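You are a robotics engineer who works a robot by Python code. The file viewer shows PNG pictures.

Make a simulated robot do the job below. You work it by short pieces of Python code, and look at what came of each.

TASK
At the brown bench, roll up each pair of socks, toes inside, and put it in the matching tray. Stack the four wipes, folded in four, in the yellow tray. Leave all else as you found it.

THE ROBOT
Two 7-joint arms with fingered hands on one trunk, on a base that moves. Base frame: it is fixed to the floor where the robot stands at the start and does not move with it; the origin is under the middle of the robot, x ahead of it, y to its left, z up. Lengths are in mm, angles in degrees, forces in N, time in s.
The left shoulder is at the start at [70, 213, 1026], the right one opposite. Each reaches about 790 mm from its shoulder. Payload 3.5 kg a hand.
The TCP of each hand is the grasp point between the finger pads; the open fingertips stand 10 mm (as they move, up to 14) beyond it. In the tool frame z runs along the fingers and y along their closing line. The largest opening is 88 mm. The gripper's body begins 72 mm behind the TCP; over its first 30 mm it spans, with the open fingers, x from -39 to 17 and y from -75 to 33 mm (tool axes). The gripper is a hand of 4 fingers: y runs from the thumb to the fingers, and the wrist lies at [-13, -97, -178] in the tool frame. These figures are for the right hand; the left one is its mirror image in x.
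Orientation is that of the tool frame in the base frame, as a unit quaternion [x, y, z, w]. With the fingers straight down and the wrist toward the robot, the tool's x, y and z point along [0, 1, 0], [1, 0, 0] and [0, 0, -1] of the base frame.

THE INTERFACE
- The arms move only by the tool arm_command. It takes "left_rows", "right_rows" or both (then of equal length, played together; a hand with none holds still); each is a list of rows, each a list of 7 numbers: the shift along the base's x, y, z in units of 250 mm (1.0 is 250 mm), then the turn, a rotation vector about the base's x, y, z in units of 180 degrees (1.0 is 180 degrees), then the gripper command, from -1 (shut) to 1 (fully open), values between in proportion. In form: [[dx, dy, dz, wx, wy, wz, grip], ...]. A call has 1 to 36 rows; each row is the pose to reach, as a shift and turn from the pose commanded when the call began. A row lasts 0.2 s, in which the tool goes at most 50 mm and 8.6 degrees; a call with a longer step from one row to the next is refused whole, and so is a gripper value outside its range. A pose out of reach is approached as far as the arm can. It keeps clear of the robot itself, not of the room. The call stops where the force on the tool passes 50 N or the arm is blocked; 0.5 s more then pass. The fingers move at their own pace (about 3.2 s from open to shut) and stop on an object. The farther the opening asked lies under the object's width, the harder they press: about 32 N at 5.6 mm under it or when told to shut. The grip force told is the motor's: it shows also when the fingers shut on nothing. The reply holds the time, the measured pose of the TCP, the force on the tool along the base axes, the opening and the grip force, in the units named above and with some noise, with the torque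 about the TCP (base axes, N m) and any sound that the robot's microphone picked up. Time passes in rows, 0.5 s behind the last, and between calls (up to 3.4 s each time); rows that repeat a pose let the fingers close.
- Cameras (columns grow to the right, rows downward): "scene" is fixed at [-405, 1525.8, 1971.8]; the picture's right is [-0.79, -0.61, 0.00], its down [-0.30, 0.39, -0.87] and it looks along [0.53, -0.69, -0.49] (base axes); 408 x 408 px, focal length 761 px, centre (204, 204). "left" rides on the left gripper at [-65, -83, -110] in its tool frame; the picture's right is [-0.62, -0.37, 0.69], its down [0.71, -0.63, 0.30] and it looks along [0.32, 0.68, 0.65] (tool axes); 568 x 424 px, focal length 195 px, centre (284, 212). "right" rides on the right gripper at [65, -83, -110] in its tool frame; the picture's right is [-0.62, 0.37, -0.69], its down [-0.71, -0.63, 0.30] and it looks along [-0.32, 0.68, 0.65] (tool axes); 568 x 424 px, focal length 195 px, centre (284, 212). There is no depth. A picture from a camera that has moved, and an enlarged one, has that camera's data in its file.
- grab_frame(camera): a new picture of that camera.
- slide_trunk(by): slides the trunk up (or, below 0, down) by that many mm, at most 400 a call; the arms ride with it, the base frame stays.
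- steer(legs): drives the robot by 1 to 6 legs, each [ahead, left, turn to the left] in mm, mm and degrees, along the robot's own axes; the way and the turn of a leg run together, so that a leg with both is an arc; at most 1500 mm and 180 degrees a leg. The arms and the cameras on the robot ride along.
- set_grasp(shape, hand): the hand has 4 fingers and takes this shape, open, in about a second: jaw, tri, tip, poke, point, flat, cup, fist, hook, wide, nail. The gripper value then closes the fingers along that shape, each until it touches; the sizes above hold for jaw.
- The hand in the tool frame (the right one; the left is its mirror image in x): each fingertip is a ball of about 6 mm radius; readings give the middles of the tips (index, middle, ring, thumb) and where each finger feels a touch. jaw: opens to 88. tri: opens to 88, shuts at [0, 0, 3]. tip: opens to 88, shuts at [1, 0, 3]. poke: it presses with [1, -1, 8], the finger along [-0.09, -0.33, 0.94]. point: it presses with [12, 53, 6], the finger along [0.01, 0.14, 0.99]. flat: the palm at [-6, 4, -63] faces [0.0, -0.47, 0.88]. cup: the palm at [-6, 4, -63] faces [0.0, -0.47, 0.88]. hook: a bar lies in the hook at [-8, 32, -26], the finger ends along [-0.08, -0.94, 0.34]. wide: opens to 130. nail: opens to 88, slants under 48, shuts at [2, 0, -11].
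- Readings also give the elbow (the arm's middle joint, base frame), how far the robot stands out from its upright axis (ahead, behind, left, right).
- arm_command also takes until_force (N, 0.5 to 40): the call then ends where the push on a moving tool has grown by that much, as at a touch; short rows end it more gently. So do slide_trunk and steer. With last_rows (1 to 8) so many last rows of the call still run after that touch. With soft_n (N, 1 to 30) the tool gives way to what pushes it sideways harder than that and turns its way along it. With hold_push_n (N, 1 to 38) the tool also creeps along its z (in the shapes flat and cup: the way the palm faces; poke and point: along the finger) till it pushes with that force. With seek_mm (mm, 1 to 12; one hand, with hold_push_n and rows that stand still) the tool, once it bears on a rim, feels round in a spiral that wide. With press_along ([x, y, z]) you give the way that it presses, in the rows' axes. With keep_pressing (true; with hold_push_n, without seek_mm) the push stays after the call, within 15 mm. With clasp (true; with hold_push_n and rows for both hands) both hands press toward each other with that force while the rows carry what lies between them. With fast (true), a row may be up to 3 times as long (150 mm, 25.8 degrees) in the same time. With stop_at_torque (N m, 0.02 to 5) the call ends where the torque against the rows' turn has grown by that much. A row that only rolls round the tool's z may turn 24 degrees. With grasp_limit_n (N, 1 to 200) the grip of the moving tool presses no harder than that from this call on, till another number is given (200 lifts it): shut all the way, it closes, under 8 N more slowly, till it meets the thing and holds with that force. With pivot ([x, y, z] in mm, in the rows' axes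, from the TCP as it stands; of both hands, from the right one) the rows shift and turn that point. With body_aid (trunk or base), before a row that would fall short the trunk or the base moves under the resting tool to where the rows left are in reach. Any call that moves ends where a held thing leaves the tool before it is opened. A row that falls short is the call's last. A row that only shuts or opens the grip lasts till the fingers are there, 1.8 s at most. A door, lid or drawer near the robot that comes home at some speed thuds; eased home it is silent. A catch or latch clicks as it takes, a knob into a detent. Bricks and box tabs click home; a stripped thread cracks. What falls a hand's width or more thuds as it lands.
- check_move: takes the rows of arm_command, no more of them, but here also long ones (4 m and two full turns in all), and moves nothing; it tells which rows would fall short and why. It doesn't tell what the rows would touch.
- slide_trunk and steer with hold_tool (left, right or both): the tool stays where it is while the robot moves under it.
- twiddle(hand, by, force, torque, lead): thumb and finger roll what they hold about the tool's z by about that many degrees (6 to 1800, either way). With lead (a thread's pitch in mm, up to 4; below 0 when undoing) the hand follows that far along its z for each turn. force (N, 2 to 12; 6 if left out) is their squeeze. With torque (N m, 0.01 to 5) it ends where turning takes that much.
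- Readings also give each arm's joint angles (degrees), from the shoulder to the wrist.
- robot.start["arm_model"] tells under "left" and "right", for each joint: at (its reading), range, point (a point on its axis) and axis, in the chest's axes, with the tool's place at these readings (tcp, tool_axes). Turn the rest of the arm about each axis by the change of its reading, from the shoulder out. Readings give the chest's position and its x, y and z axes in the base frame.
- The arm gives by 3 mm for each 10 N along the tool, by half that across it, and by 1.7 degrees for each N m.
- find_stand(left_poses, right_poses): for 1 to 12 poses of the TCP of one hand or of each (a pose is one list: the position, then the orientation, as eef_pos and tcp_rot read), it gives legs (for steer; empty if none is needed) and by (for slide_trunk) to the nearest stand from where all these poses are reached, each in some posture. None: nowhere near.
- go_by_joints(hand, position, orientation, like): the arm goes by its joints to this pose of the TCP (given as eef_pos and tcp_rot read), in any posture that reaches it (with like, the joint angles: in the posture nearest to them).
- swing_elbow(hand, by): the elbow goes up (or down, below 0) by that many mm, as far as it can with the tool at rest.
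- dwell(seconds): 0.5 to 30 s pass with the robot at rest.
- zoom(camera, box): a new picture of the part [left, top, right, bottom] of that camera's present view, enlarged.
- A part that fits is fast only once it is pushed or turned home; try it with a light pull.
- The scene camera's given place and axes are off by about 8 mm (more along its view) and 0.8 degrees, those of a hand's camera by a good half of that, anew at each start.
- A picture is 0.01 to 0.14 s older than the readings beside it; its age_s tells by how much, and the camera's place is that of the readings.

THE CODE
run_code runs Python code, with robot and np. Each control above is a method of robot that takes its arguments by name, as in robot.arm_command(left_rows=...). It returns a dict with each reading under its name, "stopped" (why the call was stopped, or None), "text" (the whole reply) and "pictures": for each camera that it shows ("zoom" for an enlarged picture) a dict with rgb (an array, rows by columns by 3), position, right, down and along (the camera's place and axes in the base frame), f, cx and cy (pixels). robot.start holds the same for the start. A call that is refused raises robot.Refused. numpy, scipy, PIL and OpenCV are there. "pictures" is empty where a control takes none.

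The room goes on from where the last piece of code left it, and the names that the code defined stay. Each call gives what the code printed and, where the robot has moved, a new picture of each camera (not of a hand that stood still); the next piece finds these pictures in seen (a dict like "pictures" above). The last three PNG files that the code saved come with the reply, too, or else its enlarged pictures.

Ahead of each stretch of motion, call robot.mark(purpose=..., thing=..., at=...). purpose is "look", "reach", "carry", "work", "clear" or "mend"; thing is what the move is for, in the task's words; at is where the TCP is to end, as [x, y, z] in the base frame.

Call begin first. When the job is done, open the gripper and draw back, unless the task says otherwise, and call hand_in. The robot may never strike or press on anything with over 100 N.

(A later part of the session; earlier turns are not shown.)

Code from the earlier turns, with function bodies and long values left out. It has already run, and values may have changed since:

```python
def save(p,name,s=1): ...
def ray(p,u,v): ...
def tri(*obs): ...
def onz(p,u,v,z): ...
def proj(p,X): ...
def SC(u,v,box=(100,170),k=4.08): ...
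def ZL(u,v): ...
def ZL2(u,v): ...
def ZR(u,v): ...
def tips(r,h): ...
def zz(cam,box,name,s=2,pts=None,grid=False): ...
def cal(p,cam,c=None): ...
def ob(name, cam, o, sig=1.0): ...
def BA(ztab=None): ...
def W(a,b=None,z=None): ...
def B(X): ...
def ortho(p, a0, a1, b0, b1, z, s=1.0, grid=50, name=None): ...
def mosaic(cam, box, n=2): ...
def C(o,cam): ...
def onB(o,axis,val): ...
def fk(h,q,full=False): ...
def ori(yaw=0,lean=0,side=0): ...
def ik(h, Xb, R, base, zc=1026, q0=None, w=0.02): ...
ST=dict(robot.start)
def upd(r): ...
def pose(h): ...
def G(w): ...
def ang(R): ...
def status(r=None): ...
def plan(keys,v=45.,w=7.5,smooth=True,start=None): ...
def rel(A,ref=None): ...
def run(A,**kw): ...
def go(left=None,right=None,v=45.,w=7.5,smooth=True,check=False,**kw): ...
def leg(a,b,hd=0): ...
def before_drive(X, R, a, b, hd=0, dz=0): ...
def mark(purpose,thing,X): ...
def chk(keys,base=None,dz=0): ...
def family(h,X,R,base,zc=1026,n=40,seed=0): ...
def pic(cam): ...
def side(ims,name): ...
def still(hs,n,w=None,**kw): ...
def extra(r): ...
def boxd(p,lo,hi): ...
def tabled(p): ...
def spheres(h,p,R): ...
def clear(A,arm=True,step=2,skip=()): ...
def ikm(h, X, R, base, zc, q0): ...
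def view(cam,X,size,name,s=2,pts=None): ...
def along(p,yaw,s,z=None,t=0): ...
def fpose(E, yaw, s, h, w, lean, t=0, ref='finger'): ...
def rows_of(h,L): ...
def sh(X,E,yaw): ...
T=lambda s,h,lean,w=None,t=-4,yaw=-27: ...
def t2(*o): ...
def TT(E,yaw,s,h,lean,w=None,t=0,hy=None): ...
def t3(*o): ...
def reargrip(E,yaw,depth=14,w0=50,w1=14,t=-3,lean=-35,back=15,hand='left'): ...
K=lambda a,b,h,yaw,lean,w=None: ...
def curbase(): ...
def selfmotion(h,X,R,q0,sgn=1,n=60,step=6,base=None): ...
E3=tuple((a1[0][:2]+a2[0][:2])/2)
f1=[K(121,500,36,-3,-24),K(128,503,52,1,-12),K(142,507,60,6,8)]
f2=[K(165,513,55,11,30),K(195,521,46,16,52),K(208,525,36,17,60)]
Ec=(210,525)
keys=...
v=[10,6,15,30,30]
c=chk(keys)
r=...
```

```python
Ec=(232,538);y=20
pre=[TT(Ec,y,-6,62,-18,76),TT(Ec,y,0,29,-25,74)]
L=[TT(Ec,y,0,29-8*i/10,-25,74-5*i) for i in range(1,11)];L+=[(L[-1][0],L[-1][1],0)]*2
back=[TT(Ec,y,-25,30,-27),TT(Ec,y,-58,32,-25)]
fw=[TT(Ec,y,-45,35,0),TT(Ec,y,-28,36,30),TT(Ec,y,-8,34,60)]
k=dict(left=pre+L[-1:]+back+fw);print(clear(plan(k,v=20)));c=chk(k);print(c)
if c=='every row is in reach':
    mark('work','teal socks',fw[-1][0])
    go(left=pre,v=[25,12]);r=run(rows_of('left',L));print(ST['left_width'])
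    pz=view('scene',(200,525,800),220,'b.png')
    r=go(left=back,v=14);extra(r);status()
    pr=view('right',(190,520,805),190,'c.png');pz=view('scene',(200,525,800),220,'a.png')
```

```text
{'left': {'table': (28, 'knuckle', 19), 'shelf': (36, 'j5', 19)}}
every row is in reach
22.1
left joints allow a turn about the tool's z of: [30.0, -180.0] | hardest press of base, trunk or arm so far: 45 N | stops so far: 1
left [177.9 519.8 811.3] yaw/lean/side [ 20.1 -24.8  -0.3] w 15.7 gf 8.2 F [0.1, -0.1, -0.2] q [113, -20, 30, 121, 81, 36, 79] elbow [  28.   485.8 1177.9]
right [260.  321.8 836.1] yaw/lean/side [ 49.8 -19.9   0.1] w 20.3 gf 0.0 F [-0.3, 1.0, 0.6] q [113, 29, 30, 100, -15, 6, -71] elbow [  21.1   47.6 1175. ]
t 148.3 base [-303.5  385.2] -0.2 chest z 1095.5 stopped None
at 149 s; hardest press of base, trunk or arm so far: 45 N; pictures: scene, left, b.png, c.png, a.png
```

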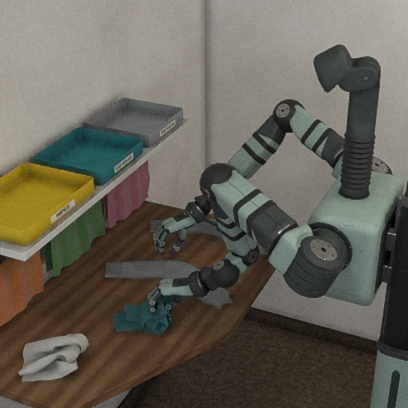

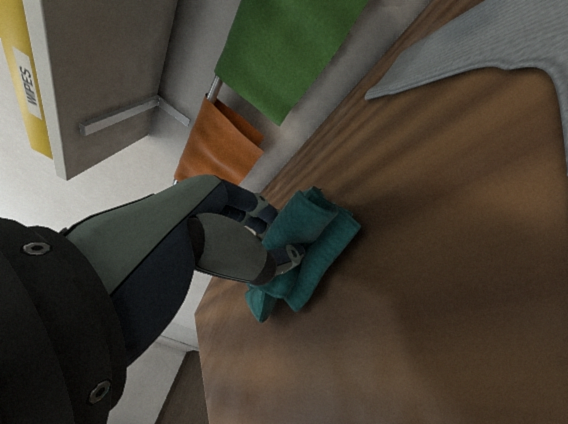

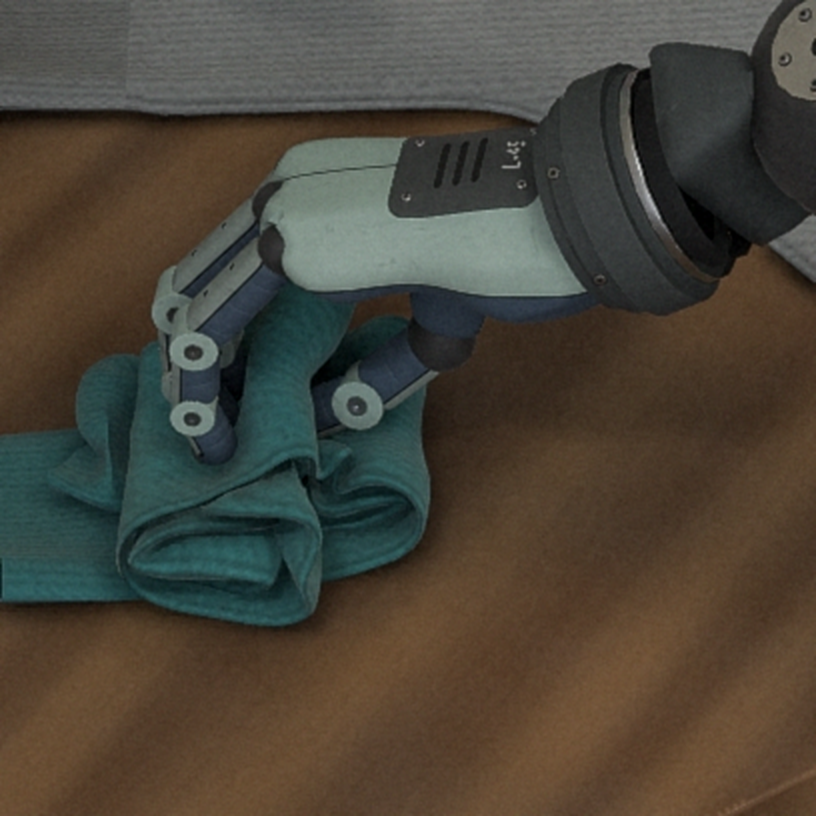

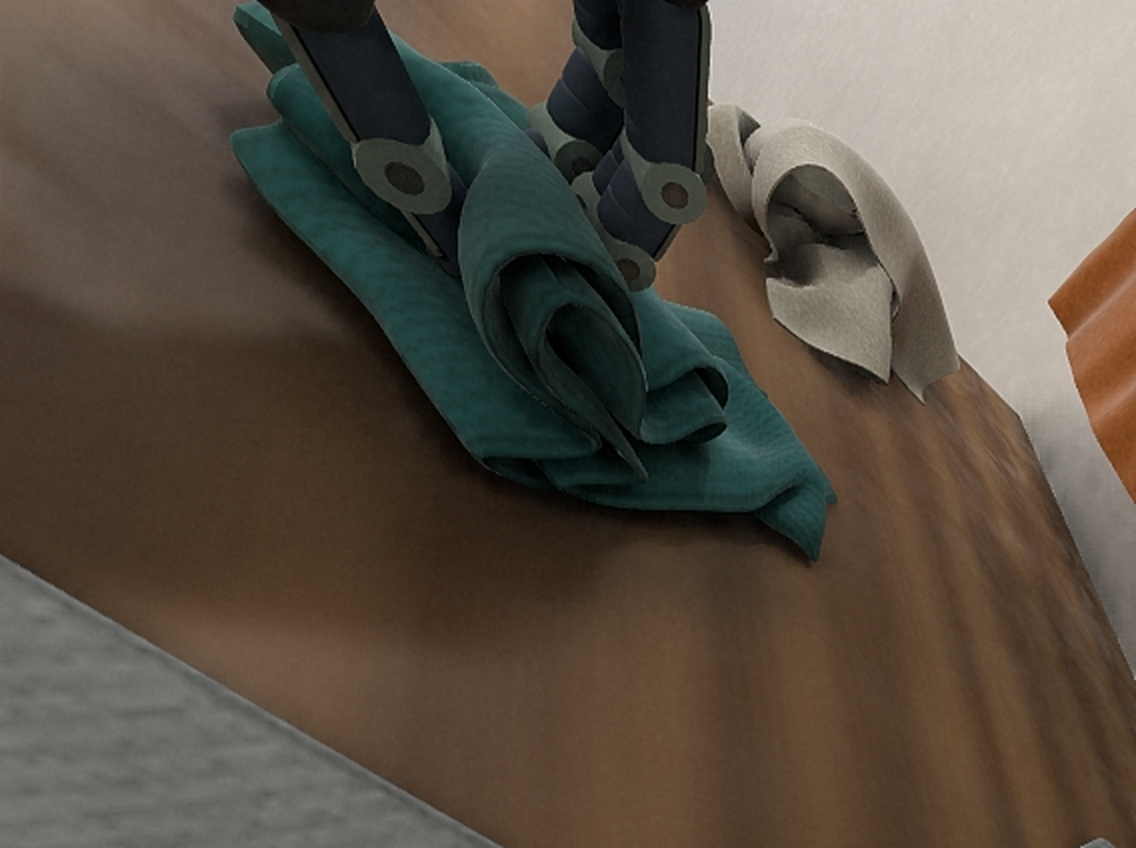

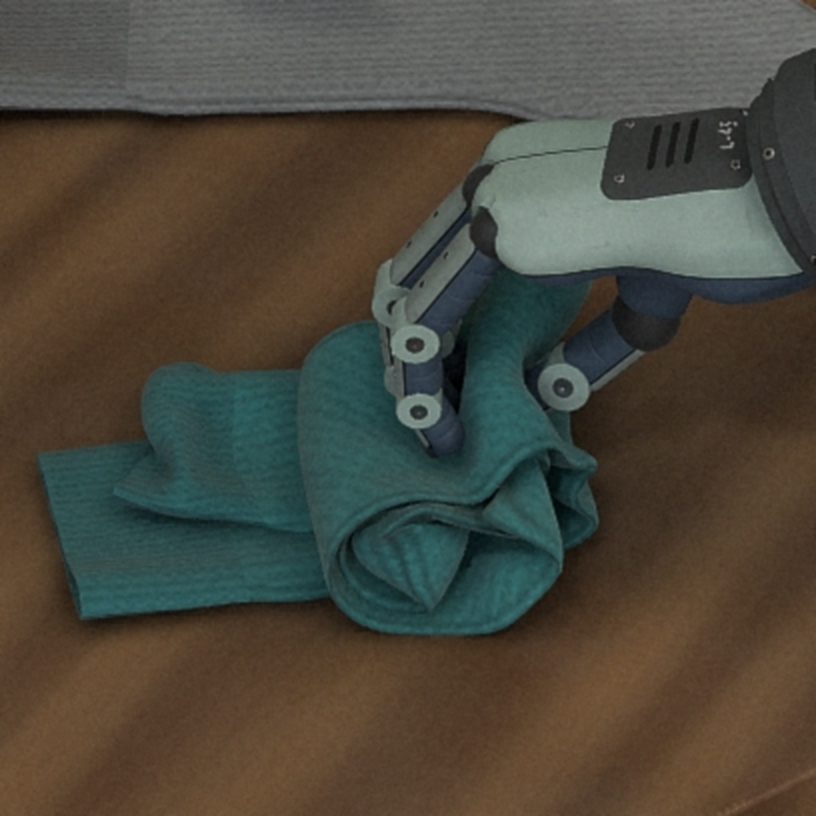

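```python
fw=[TT(Ec,y,-58,42,-5),TT(Ec,y,-52,46,28),TT(Ec,y,-36,40,58)]
k=dict(left=fw);print(clear(plan(k,v=14)));c=chk(k);print(c)
if c=='every row is in reach':
    r=go(left=fw,v=14);extra(r);status()
    pr=view('right',(190,520,805),190,'c.png');pz=view('scene',(200,525,800),220,'a.png')
    pl=pic('left');side([ortho(pz,100,300,420,620,786,2.5,grid=20),ortho(pl,100,300,420,620,786,2.5,grid=20)],'b.png')
```

```text
{'left': {}}
every row is in reach
left joints allow a turn about the tool's z of: [80.0, -50.0] | hardest press of base, trunk or arm so far: 45 N | stops so far: 1
left [199.  525.4 822.4] yaw/lean/side [20. 58. -0.] w 9.5 gf 8.0 F [0.6, -0.5, -0.6] q [107, 5, 28, 60, 43, -64, -8] elbow [  57.6  615.6 1160. ]
right [260.1 322.6 835.7] yaw/lean/side [ 49.9 -19.8   0.1] w 20.3 gf 0.1 F [-0.3, 1.1, 0.4] q [113, 29, 30, 100, -15, 7, -71] elbow [  20.8   47.5 1175.9]
t 151.5 base [-303.5  385.3] -0.2 chest z 1096.6 stopped None
at 152 s; hardest press of base, trunk or arm so far: 45 N; pictures: scene, left, c.png, a.png, b.png
```

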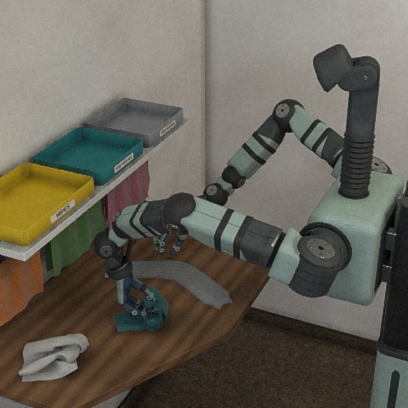

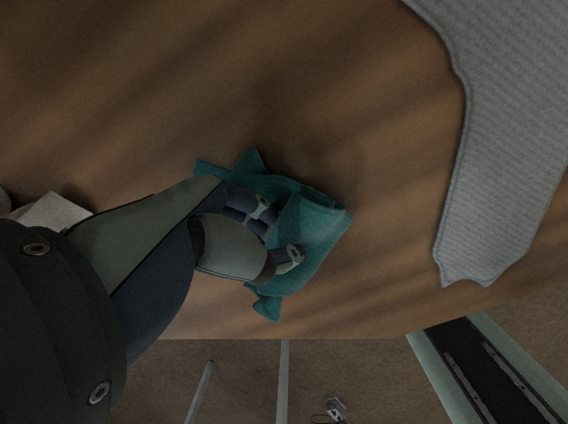

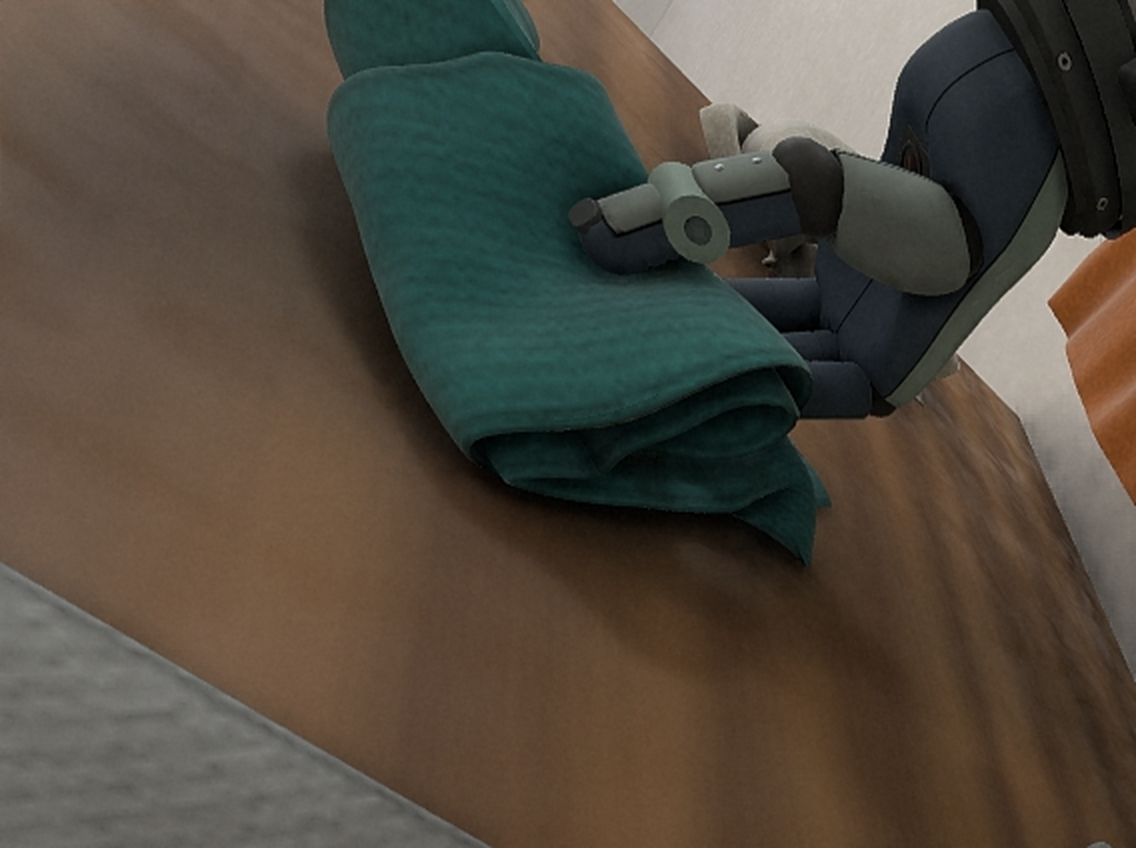

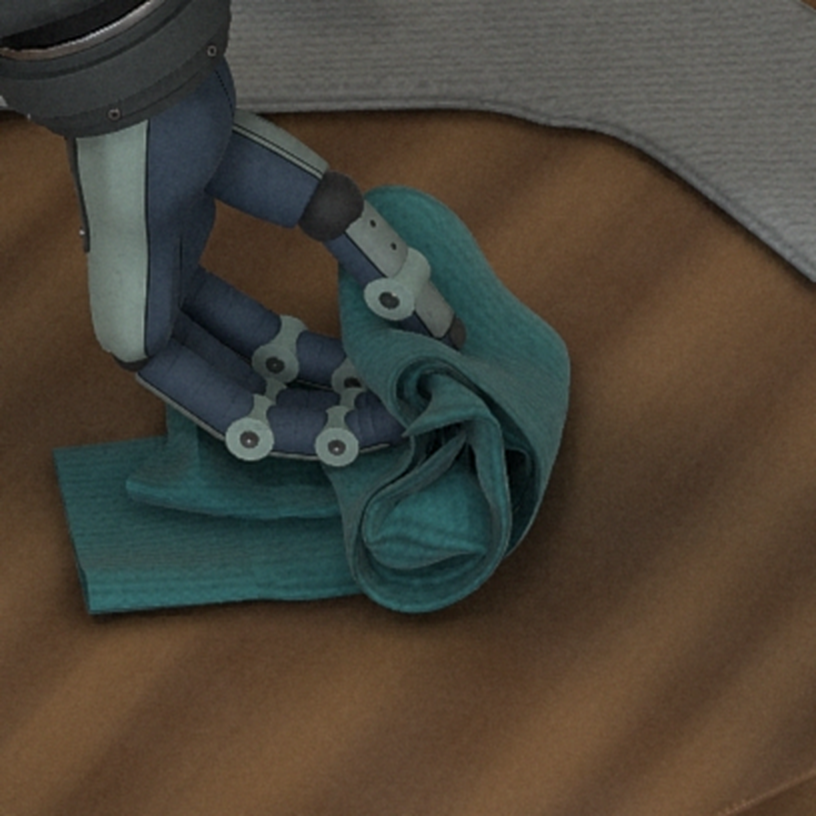

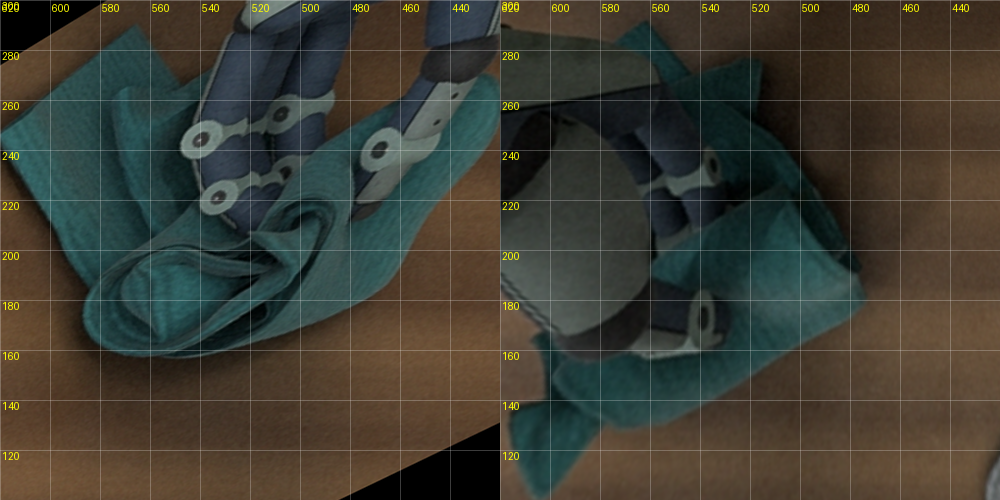

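```python
Ec=(199,525);y=30
k0=[TT(Ec,y,26,33,61,hy=27)]
k1=[TT(Ec,y,27,32,58,22,hy=27),TT(Ec,y,50,42,50,32,hy=27),TT(Ec,y,32,90,27,56,hy=27),TT(Ec,y,0,78,-8,76,hy=27)]
k=dict(left=k0+k1);print(clear(plan(k,v=20)));c=chk(k);print(c)
if c=='every row is in reach':
    r=go(left=k0,v=10)
    mark('reach','teal socks',k1[-1][0]);r=go(left=k1,v=[6,15,30,30]);extra(r);status()
    pr=view('right',(210,530,805),170,'c.png');pz=view('scene',(210,535,800),220,'a.png')
    pl=pic('left');side([ortho(pz,100,300,440,640,795,2.5,grid=20),ortho(pl,100,300,440,640,805,2.5,grid=20)],'b.png')
```

```text
{'left': {'table': (28, 'knuckle', 1), 'shelf': (22, 'j6', 4), 'trays': (38, 'j5', 3)}}
every row is in reach
left joints allow a turn about the tool's z of: [230.0, -110.0] | hardest press of base, trunk or arm so far: 45 N | stops so far: 1
left [199.2 525.  860.7] yaw/lean/side [26.9 -7.7 -0.1] w 67.7 gf 0.1 F [-0.5, -0.3, -0.2] q [127, 2, 41, 117, 64, 18, 44] elbow [  18.1  591.9 1256. ]
right [260.2 322.6 835.7] yaw/lean/side [ 49.9 -19.8   0.1] w 20.3 gf 0.1 F [0.0, 1.0, 0.6] q [113, 29, 30, 100, -15, 6, -71] elbow [  21.    47.6 1175.1]
t 155.8 base [-303.5  385.2] -0.2 chest z 1096.0 stopped None
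at 156 s; hardest press of base, trunk or arm so far: 45 N; pictures: scene, left, c.png, a.png, b.png
```

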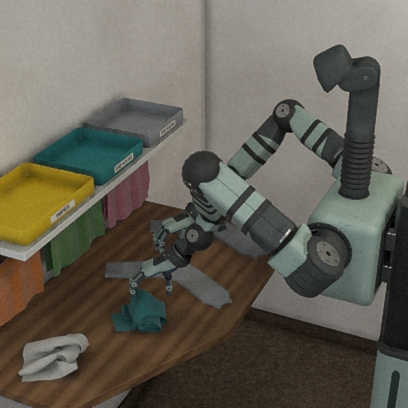

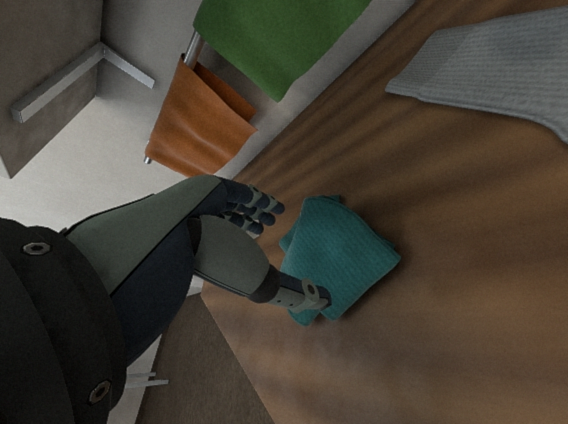

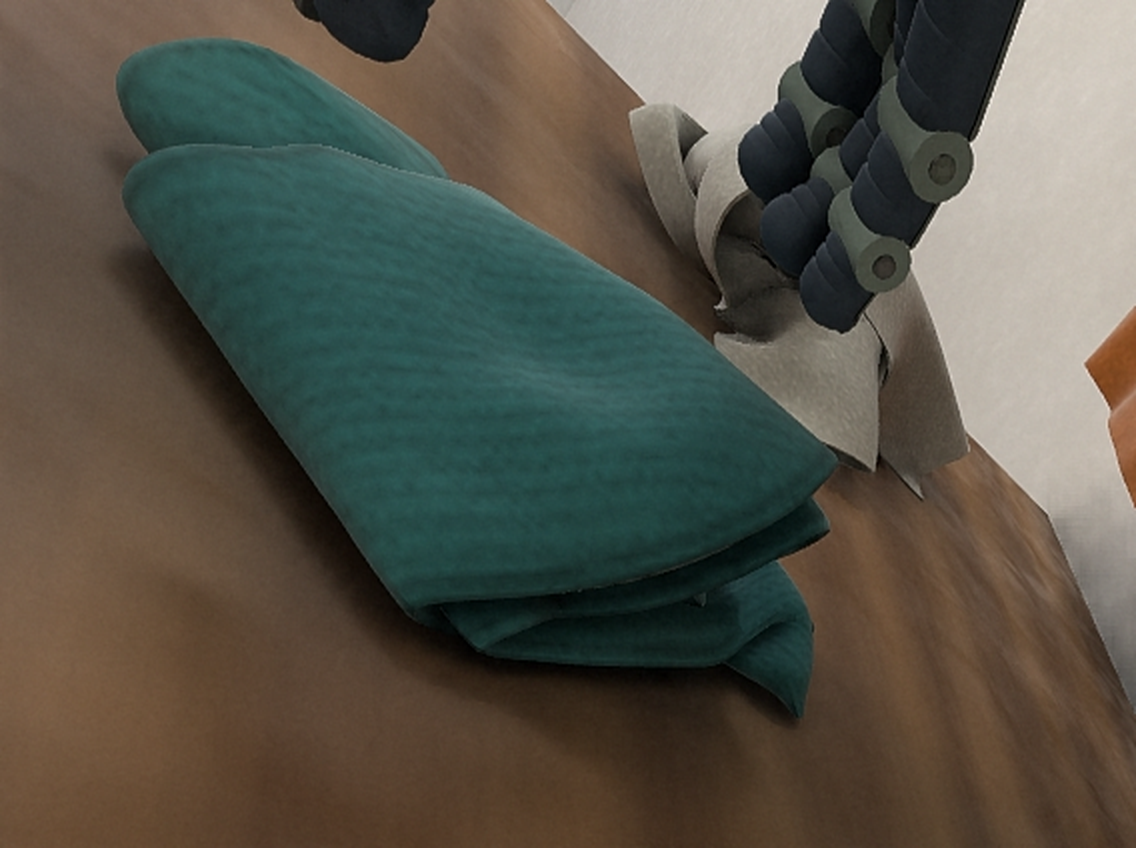

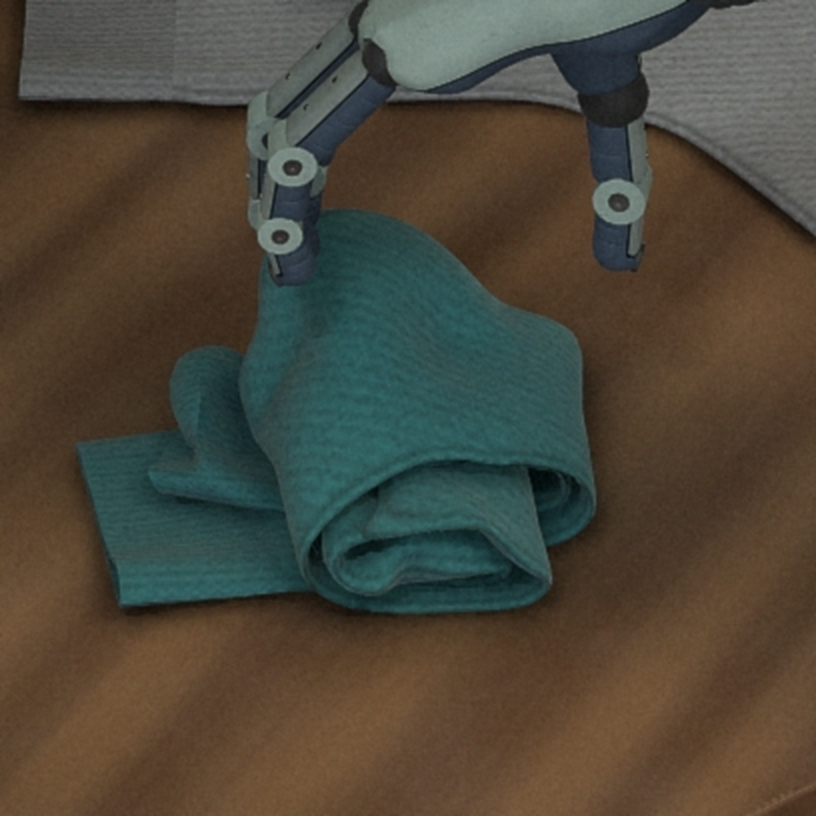

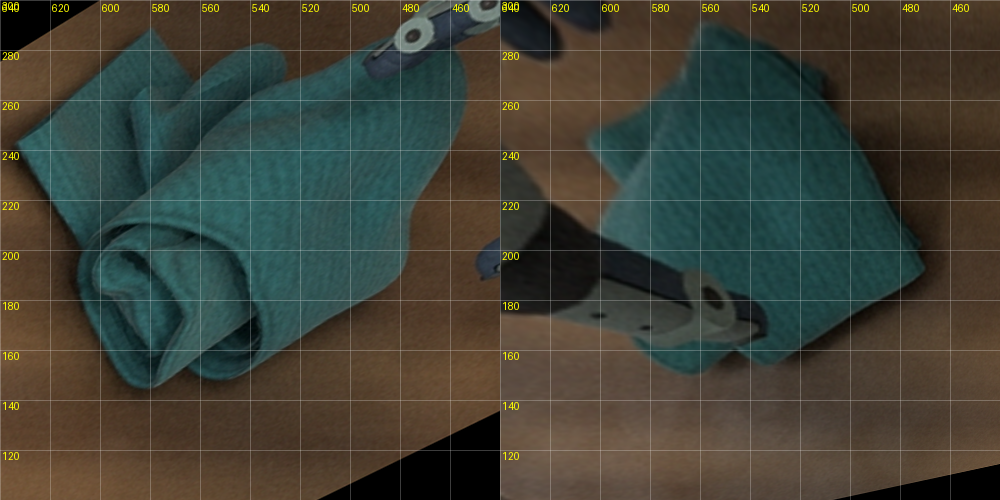

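```python
E4=(167,516);y=30;ln=-20
pre=[fpose(E4,y,-14,14,74,ln,0,'thumb'),fpose(E4,y,-13,5.5,74,ln,0,'thumb'),fpose(E4,y,18,5,24,ln,0,'thumb')]
fw=[TT(E4,y,36,30,-18,t=2),TT(E4,y,48,44,5,t=4),TT(E4,y,68,45,35,t=6),TT(E4,y,88,36,60,t=8)]
out=[TT(E4,y,89,35,57,26,t=8),TT(E4,y,108,44,50,36,t=8),TT(E4,y,92,88,25,60,t=8),TT(E4,y,70,80,-5,84,t=8)]
k=dict(left=pre+fw+out);print([np.round(x[0]) for x in k['left']]);print(clear(plan(k,v=20)));c=chk(k);print(c)
if c=='every row is in reach':
    mark('work','teal socks',fw[-1][0])
    r=reargrip(E4,y,depth=18,w0=74,w1=24,t=0,lean=ln,back=13)
    c=chk(dict(left=fw));print(c)
    if c=='every row is in reach': r=go(left=fw,v=14);extra(r);status()
    pr=view('right',(220,545,805),190,'c.png');pz=view('scene',(220,545,800),220,'a.png')
```

```text
[array([189., 529., 815.]), array([190., 529., 806.]), array([197., 533., 797.]), array([197., 536., 813.]), array([207., 543., 827.]), array([223., 555., 828.]), array([239., 567., 819.]), array([240., 567., 818.]), array([257., 577., 827.]), array([243., 569., 871.]), array([224., 558., 863.])]
{'left': {'shelf': (14, 'j6', 17), 'trays': (33, 'j6', 17)}}
every row is in reach
width 23.4 7.7 [197.3 533.7 799.5]
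every row is in reach
left joints allow a turn about the tool's z of: [70.0, -20.0] | hardest press of base, trunk or arm so far: 45 N | stops so far: 1
left [239.3 567.3 816.1] yaw/lean/side [30.3 60.2  0.2] w 14.8 gf 8.1 F [0.3, -1.0, -0.9] q [99, 5, 18, 39, 34, -78, -1] elbow [  63.7  620.2 1114. ]
right [259.6 322.7 836.2] yaw/lean/side [ 49.9 -19.9  -0. ] w 20.3 gf 0.0 F [0.0, 1.1, 0.4] q [113, 29, 30, 100, -15, 7, -71] elbow [  20.7   46.6 1175.8]
t 163.4 base [-303.5  385.3] -0.2 chest z 1096.0 stopped None
at 164 s; hardest press of base, trunk or arm so far: 45 N; pictures: scene, left, c.png, a.png
```

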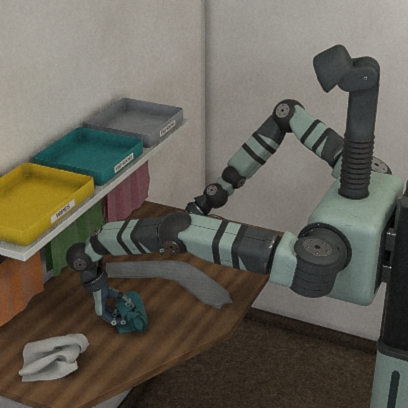

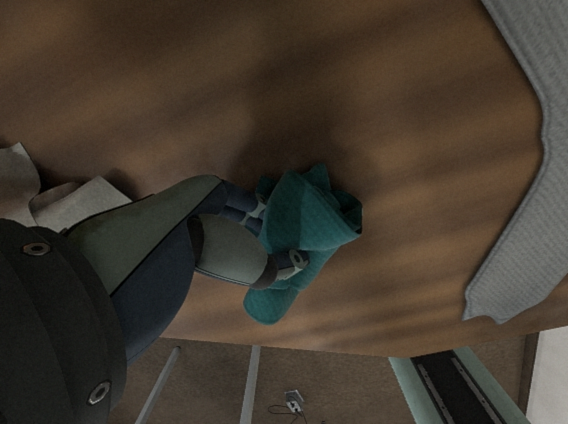

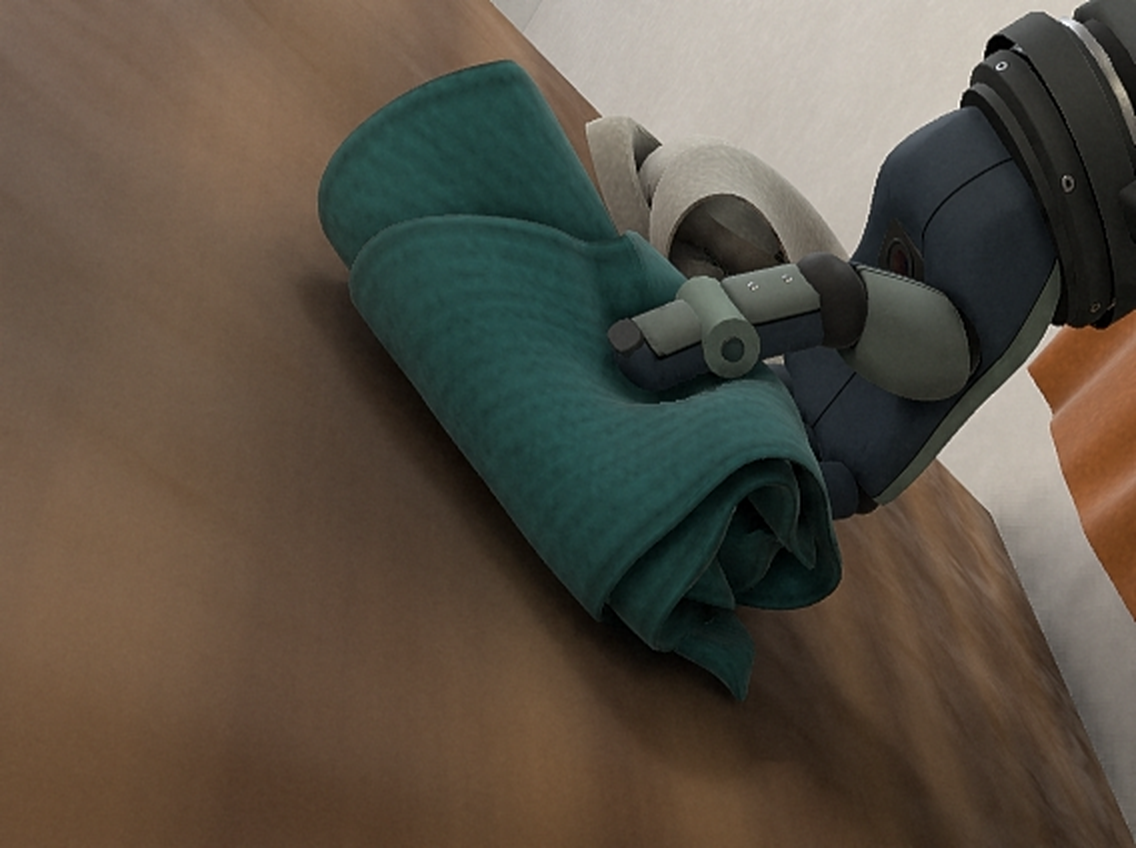

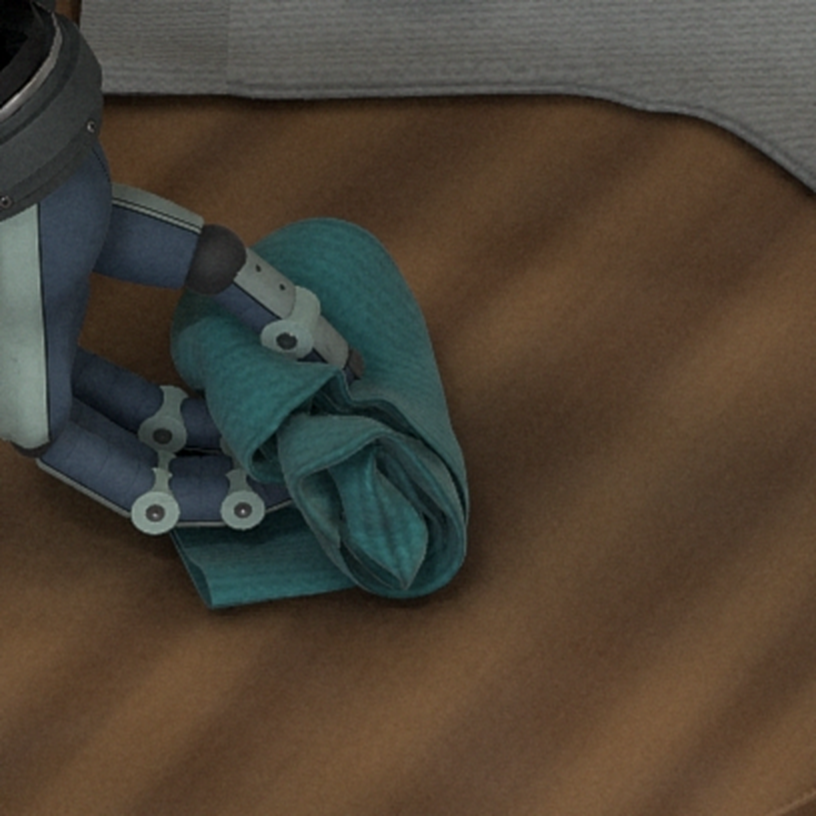

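```python
k0=[TT(E4,y,102,32,62,t=10)]
out=[TT(E4,y,103,32,58,26,t=10),TT(E4,y,124,42,50,36,t=10),TT(E4,y,104,84,22,60,t=10),TT(E4,y,82,76,-5,84,t=10)]
k=dict(left=k0+out);print(clear(plan(k,v=20)));c=chk(k);print(c)
```

```text
{'left': {'table': (26, 'knuckle', 0), 'shelf': (12, 'j6', 3), 'trays': (32, 'j6', 3)}}
every row is in reach
at 164 s; hardest press of base, trunk or arm so far: 45 N; pictures: scene
```

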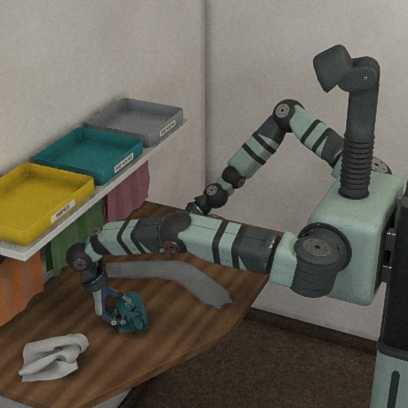

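```python
mark('work','teal socks',k0[0][0]);r=go(left=k0,v=10)
mark('reach','teal socks',out[-1][0]);r=go(left=out,v=[6,15,30,30]);extra(r);status()
pr=view('right',(240,570,805),190,'c.png');pz=view('scene',(240,565,800),220,'a.png')
pl=pic('left');side([ortho(pz,140,340,470,670,795,2.5,grid=20),ortho(pl,140,340,470,670,805,2.5,grid=20)],'b.png')
```

```text
left joints allow a turn about the tool's z of: [250.0, -90.0] | hardest press of base, trunk or arm so far: 45 N | stops so far: 1
left [232.8 565.  859. ] yaw/lean/side [29.9 -4.9 -0.3] w 83.3 gf 0.0 F [-0.2, -0.4, -0.4] q [126, 9, 36, 110, 58, 16, 32] elbow [  19.   630.6 1250.9]
right [260.1 322.6 835.7] yaw/lean/side [ 49.9 -19.8   0.1] w 20.3 gf 0.0 F [-0.2, 1.4, 0.4] q [113, 29, 30, 100, -15, 6, -71] elbow [  20.7   47.6 1175. ]
t 168.8 base [-303.5  385.3] -0.2 chest z 1095.7 stopped None
at 169 s; hardest press of base, trunk or arm so far: 45 N; pictures: scene, left, c.png, a.png, b.png
```

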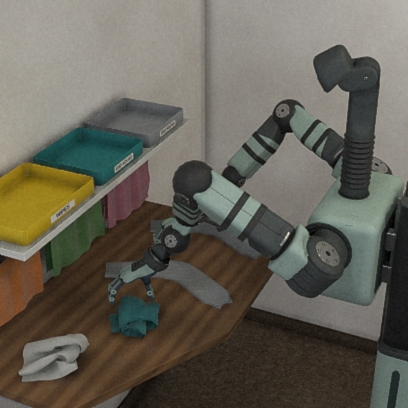

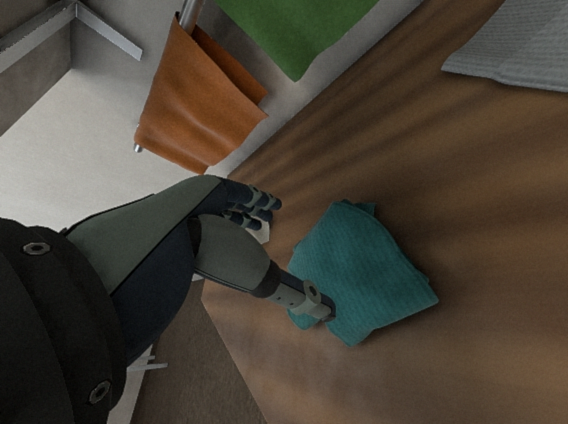

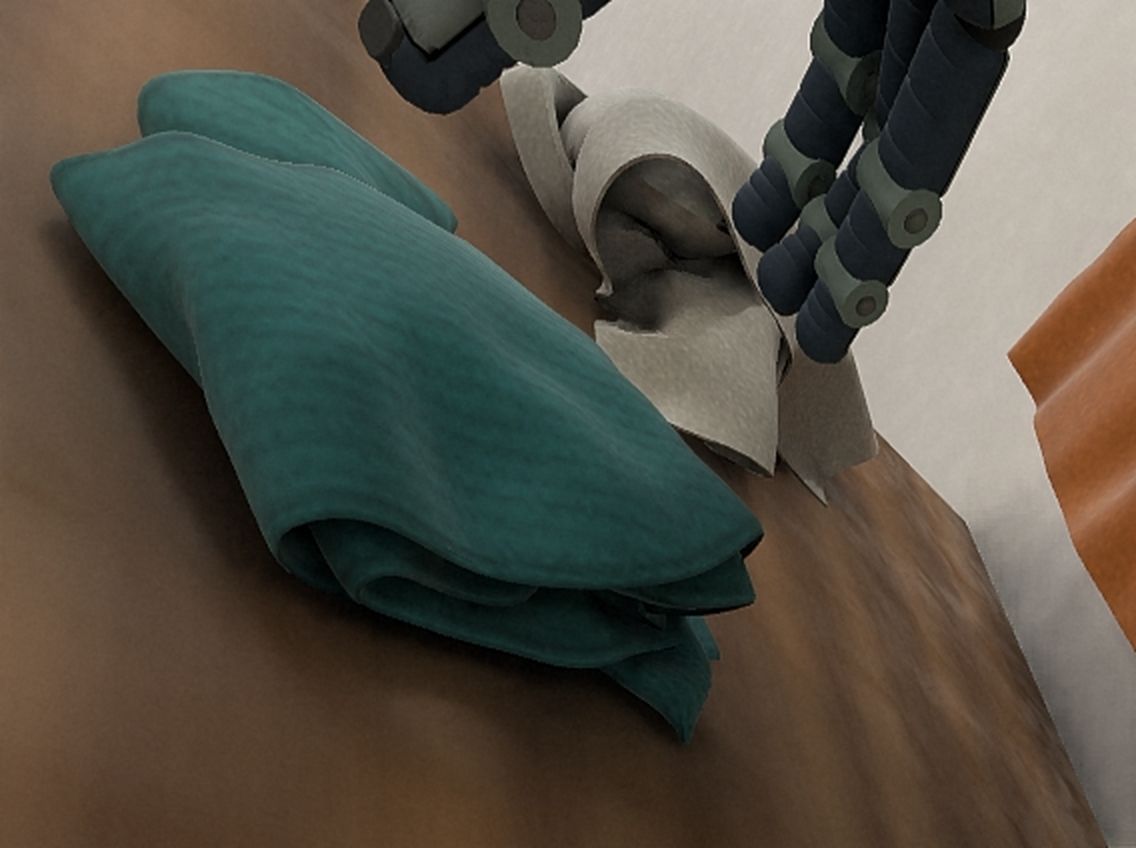

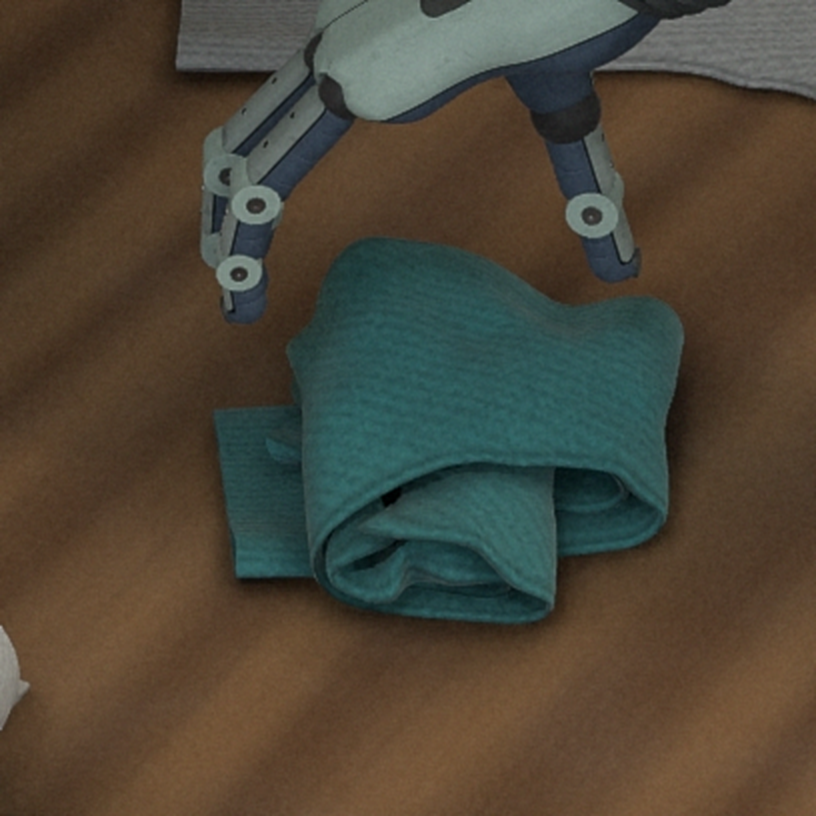

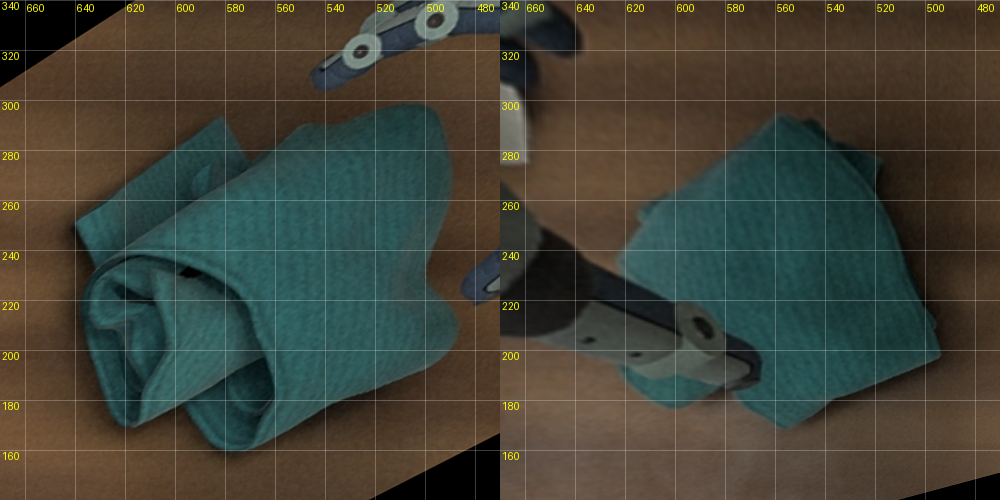

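```python
E5=(205.5,556);y=28
for ln in (-30,-25):
    pre=[fpose(E5,y,-17,45,48,ln+8,0,'thumb'),fpose(E5,y,-16,8,46,ln,0,'thumb')]
    L=[fpose(E5,y,-16+26*i/6,7,46-5*i,ln,0,'thumb') for i in range(1,7)];L+=[(L[-1][0],L[-1][1],0)]*2
    fw=[TT(E5,y,0,30,ln+3),TT(E5,y,-16,44,-16),TT(E5,y,8,54,8),TT(E5,y,42,50,38),TT(E5,y,68,34,64)]
    k=dict(left=pre+L[-1:]+fw);print(clear(plan(k,v=20)));c=chk(k);print(ln,c)
    if c=='every row is in reach': break
if c=='every row is in reach':
    mark('mend','teal socks',fw[-1][0])
    go(left=pre,v=[25,12]);r=run(rows_of('left',L));print(ST['left_width'])
    pz=view('scene',(220,565,800),220,'b.png')
    r=go(left=fw,v=14);extra(r);status()
    pr=view('right',(240,570,805),190,'c.png');pz=view('scene',(230,570,800),220,'a.png')
```

```text
{'left': {'shelf': (27, 'j5', 17), 'IKerr': (11.6, 18), 'table': (23, 'knuckle', 18)}}
-30 left hand would fall short: row 8 (row 8: the arm is stretched; short by 5.0 mm and 3.0 degrees; no clear posture reaches the last pose from here; it does with the base 100.0 mm ahead and 0.0 to the left; it does with the tool turned by [20.0, -23.0, 0.0] degrees about the base axes; with body_aid the robot looks for a place from which the rows are in reach)
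{'left': {'shelf': (17, 'j5', 15), 'trays': (34, 'j5', 15), 'IKerr': (11.6, 17), 'table': (23, 'knuckle', 17)}}
-25 left hand would fall short: row 8 (row 8: the arm is stretched; short by 5.0 mm and 3.0 degrees; no clear posture reaches the last pose from here; it does with the base 100.0 mm ahead and 0.0 to the left; it does with the tool turned by [20.0, -23.0, 0.0] degrees about the base axes; with body_aid the robot looks for a place from which the rows are in reach)
at 169 s; hardest press of base, trunk or arm so far: 45 N; pictures: scene
```

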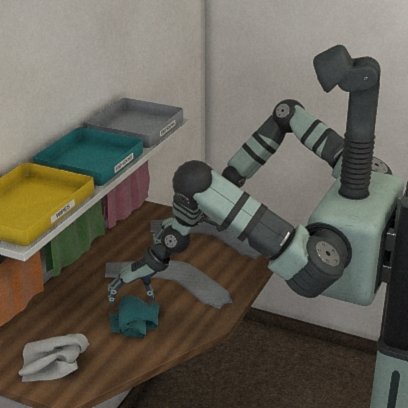

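```python
ln=-30
pre=[fpose(E5,y,-17,45,48,ln+8,0,'thumb'),fpose(E5,y,-16,8,46,ln,0,'thumb')]
L=[fpose(E5,y,-16+26*i/6,7,46-5*i,ln,0,'thumb') for i in range(1,7)];L+=[(L[-1][0],L[-1][1],0)]*2
fw=[TT(E5,y,-8,30,-24),TT(E5,y,-40,44,-14),TT(E5,y,-17,54,8),TT(E5,y,17,50,38),TT(E5,y,43,34,64)]
k=dict(left=pre+L[-1:]+fw);print(clear(plan(k,v=20)));c=chk(k);print(ln,c)
if c=='every row is in reach':
    mark('mend','teal socks',fw[-1][0])
    go(left=pre,v=[25,12]);r=run(rows_of('left',L));print(ST['left_width'])
    pz=view('scene',(220,565,800),220,'b.png')
    r=go(left=fw,v=14);extra(r);status()
    pr=view('right',(220,560,805),190,'c.png');pz=view('scene',(220,560,800),220,'a.png')
```

```text
{'left': {'shelf': (26, 'j5', 17), 'table': (23, 'knuckle', 18)}}
-30 every row is in reach
17.1
left joints allow a turn about the tool's z of: [50.0, -10.0] | hardest press of base, trunk or arm so far: 45 N | stops so far: 1
left [245.2 577.4 814.8] yaw/lean/side [28.3 63.9  0.4] w 11.5 gf 8.6 F [0.4, -1.0, 0.1] q [89, 3, 11, 21, 24, -93, 2] elbow [  62.9  613.2 1065.9]
right [259.6 322.3 836.4] yaw/lean/side [ 49.9 -19.9  -0. ] w 20.3 gf 0.0 F [-0.1, 1.2, 0.2] q [113, 29, 30, 100, -15, 7, -71] elbow [  20.9   47.6 1176. ]
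t 177.5 base [-303.5  385.3] -0.2 chest z 1097.2 stopped None
at 178 s; hardest press of base, trunk or arm so far: 45 N; pictures: scene, left, b.png, c.png, a.png
```

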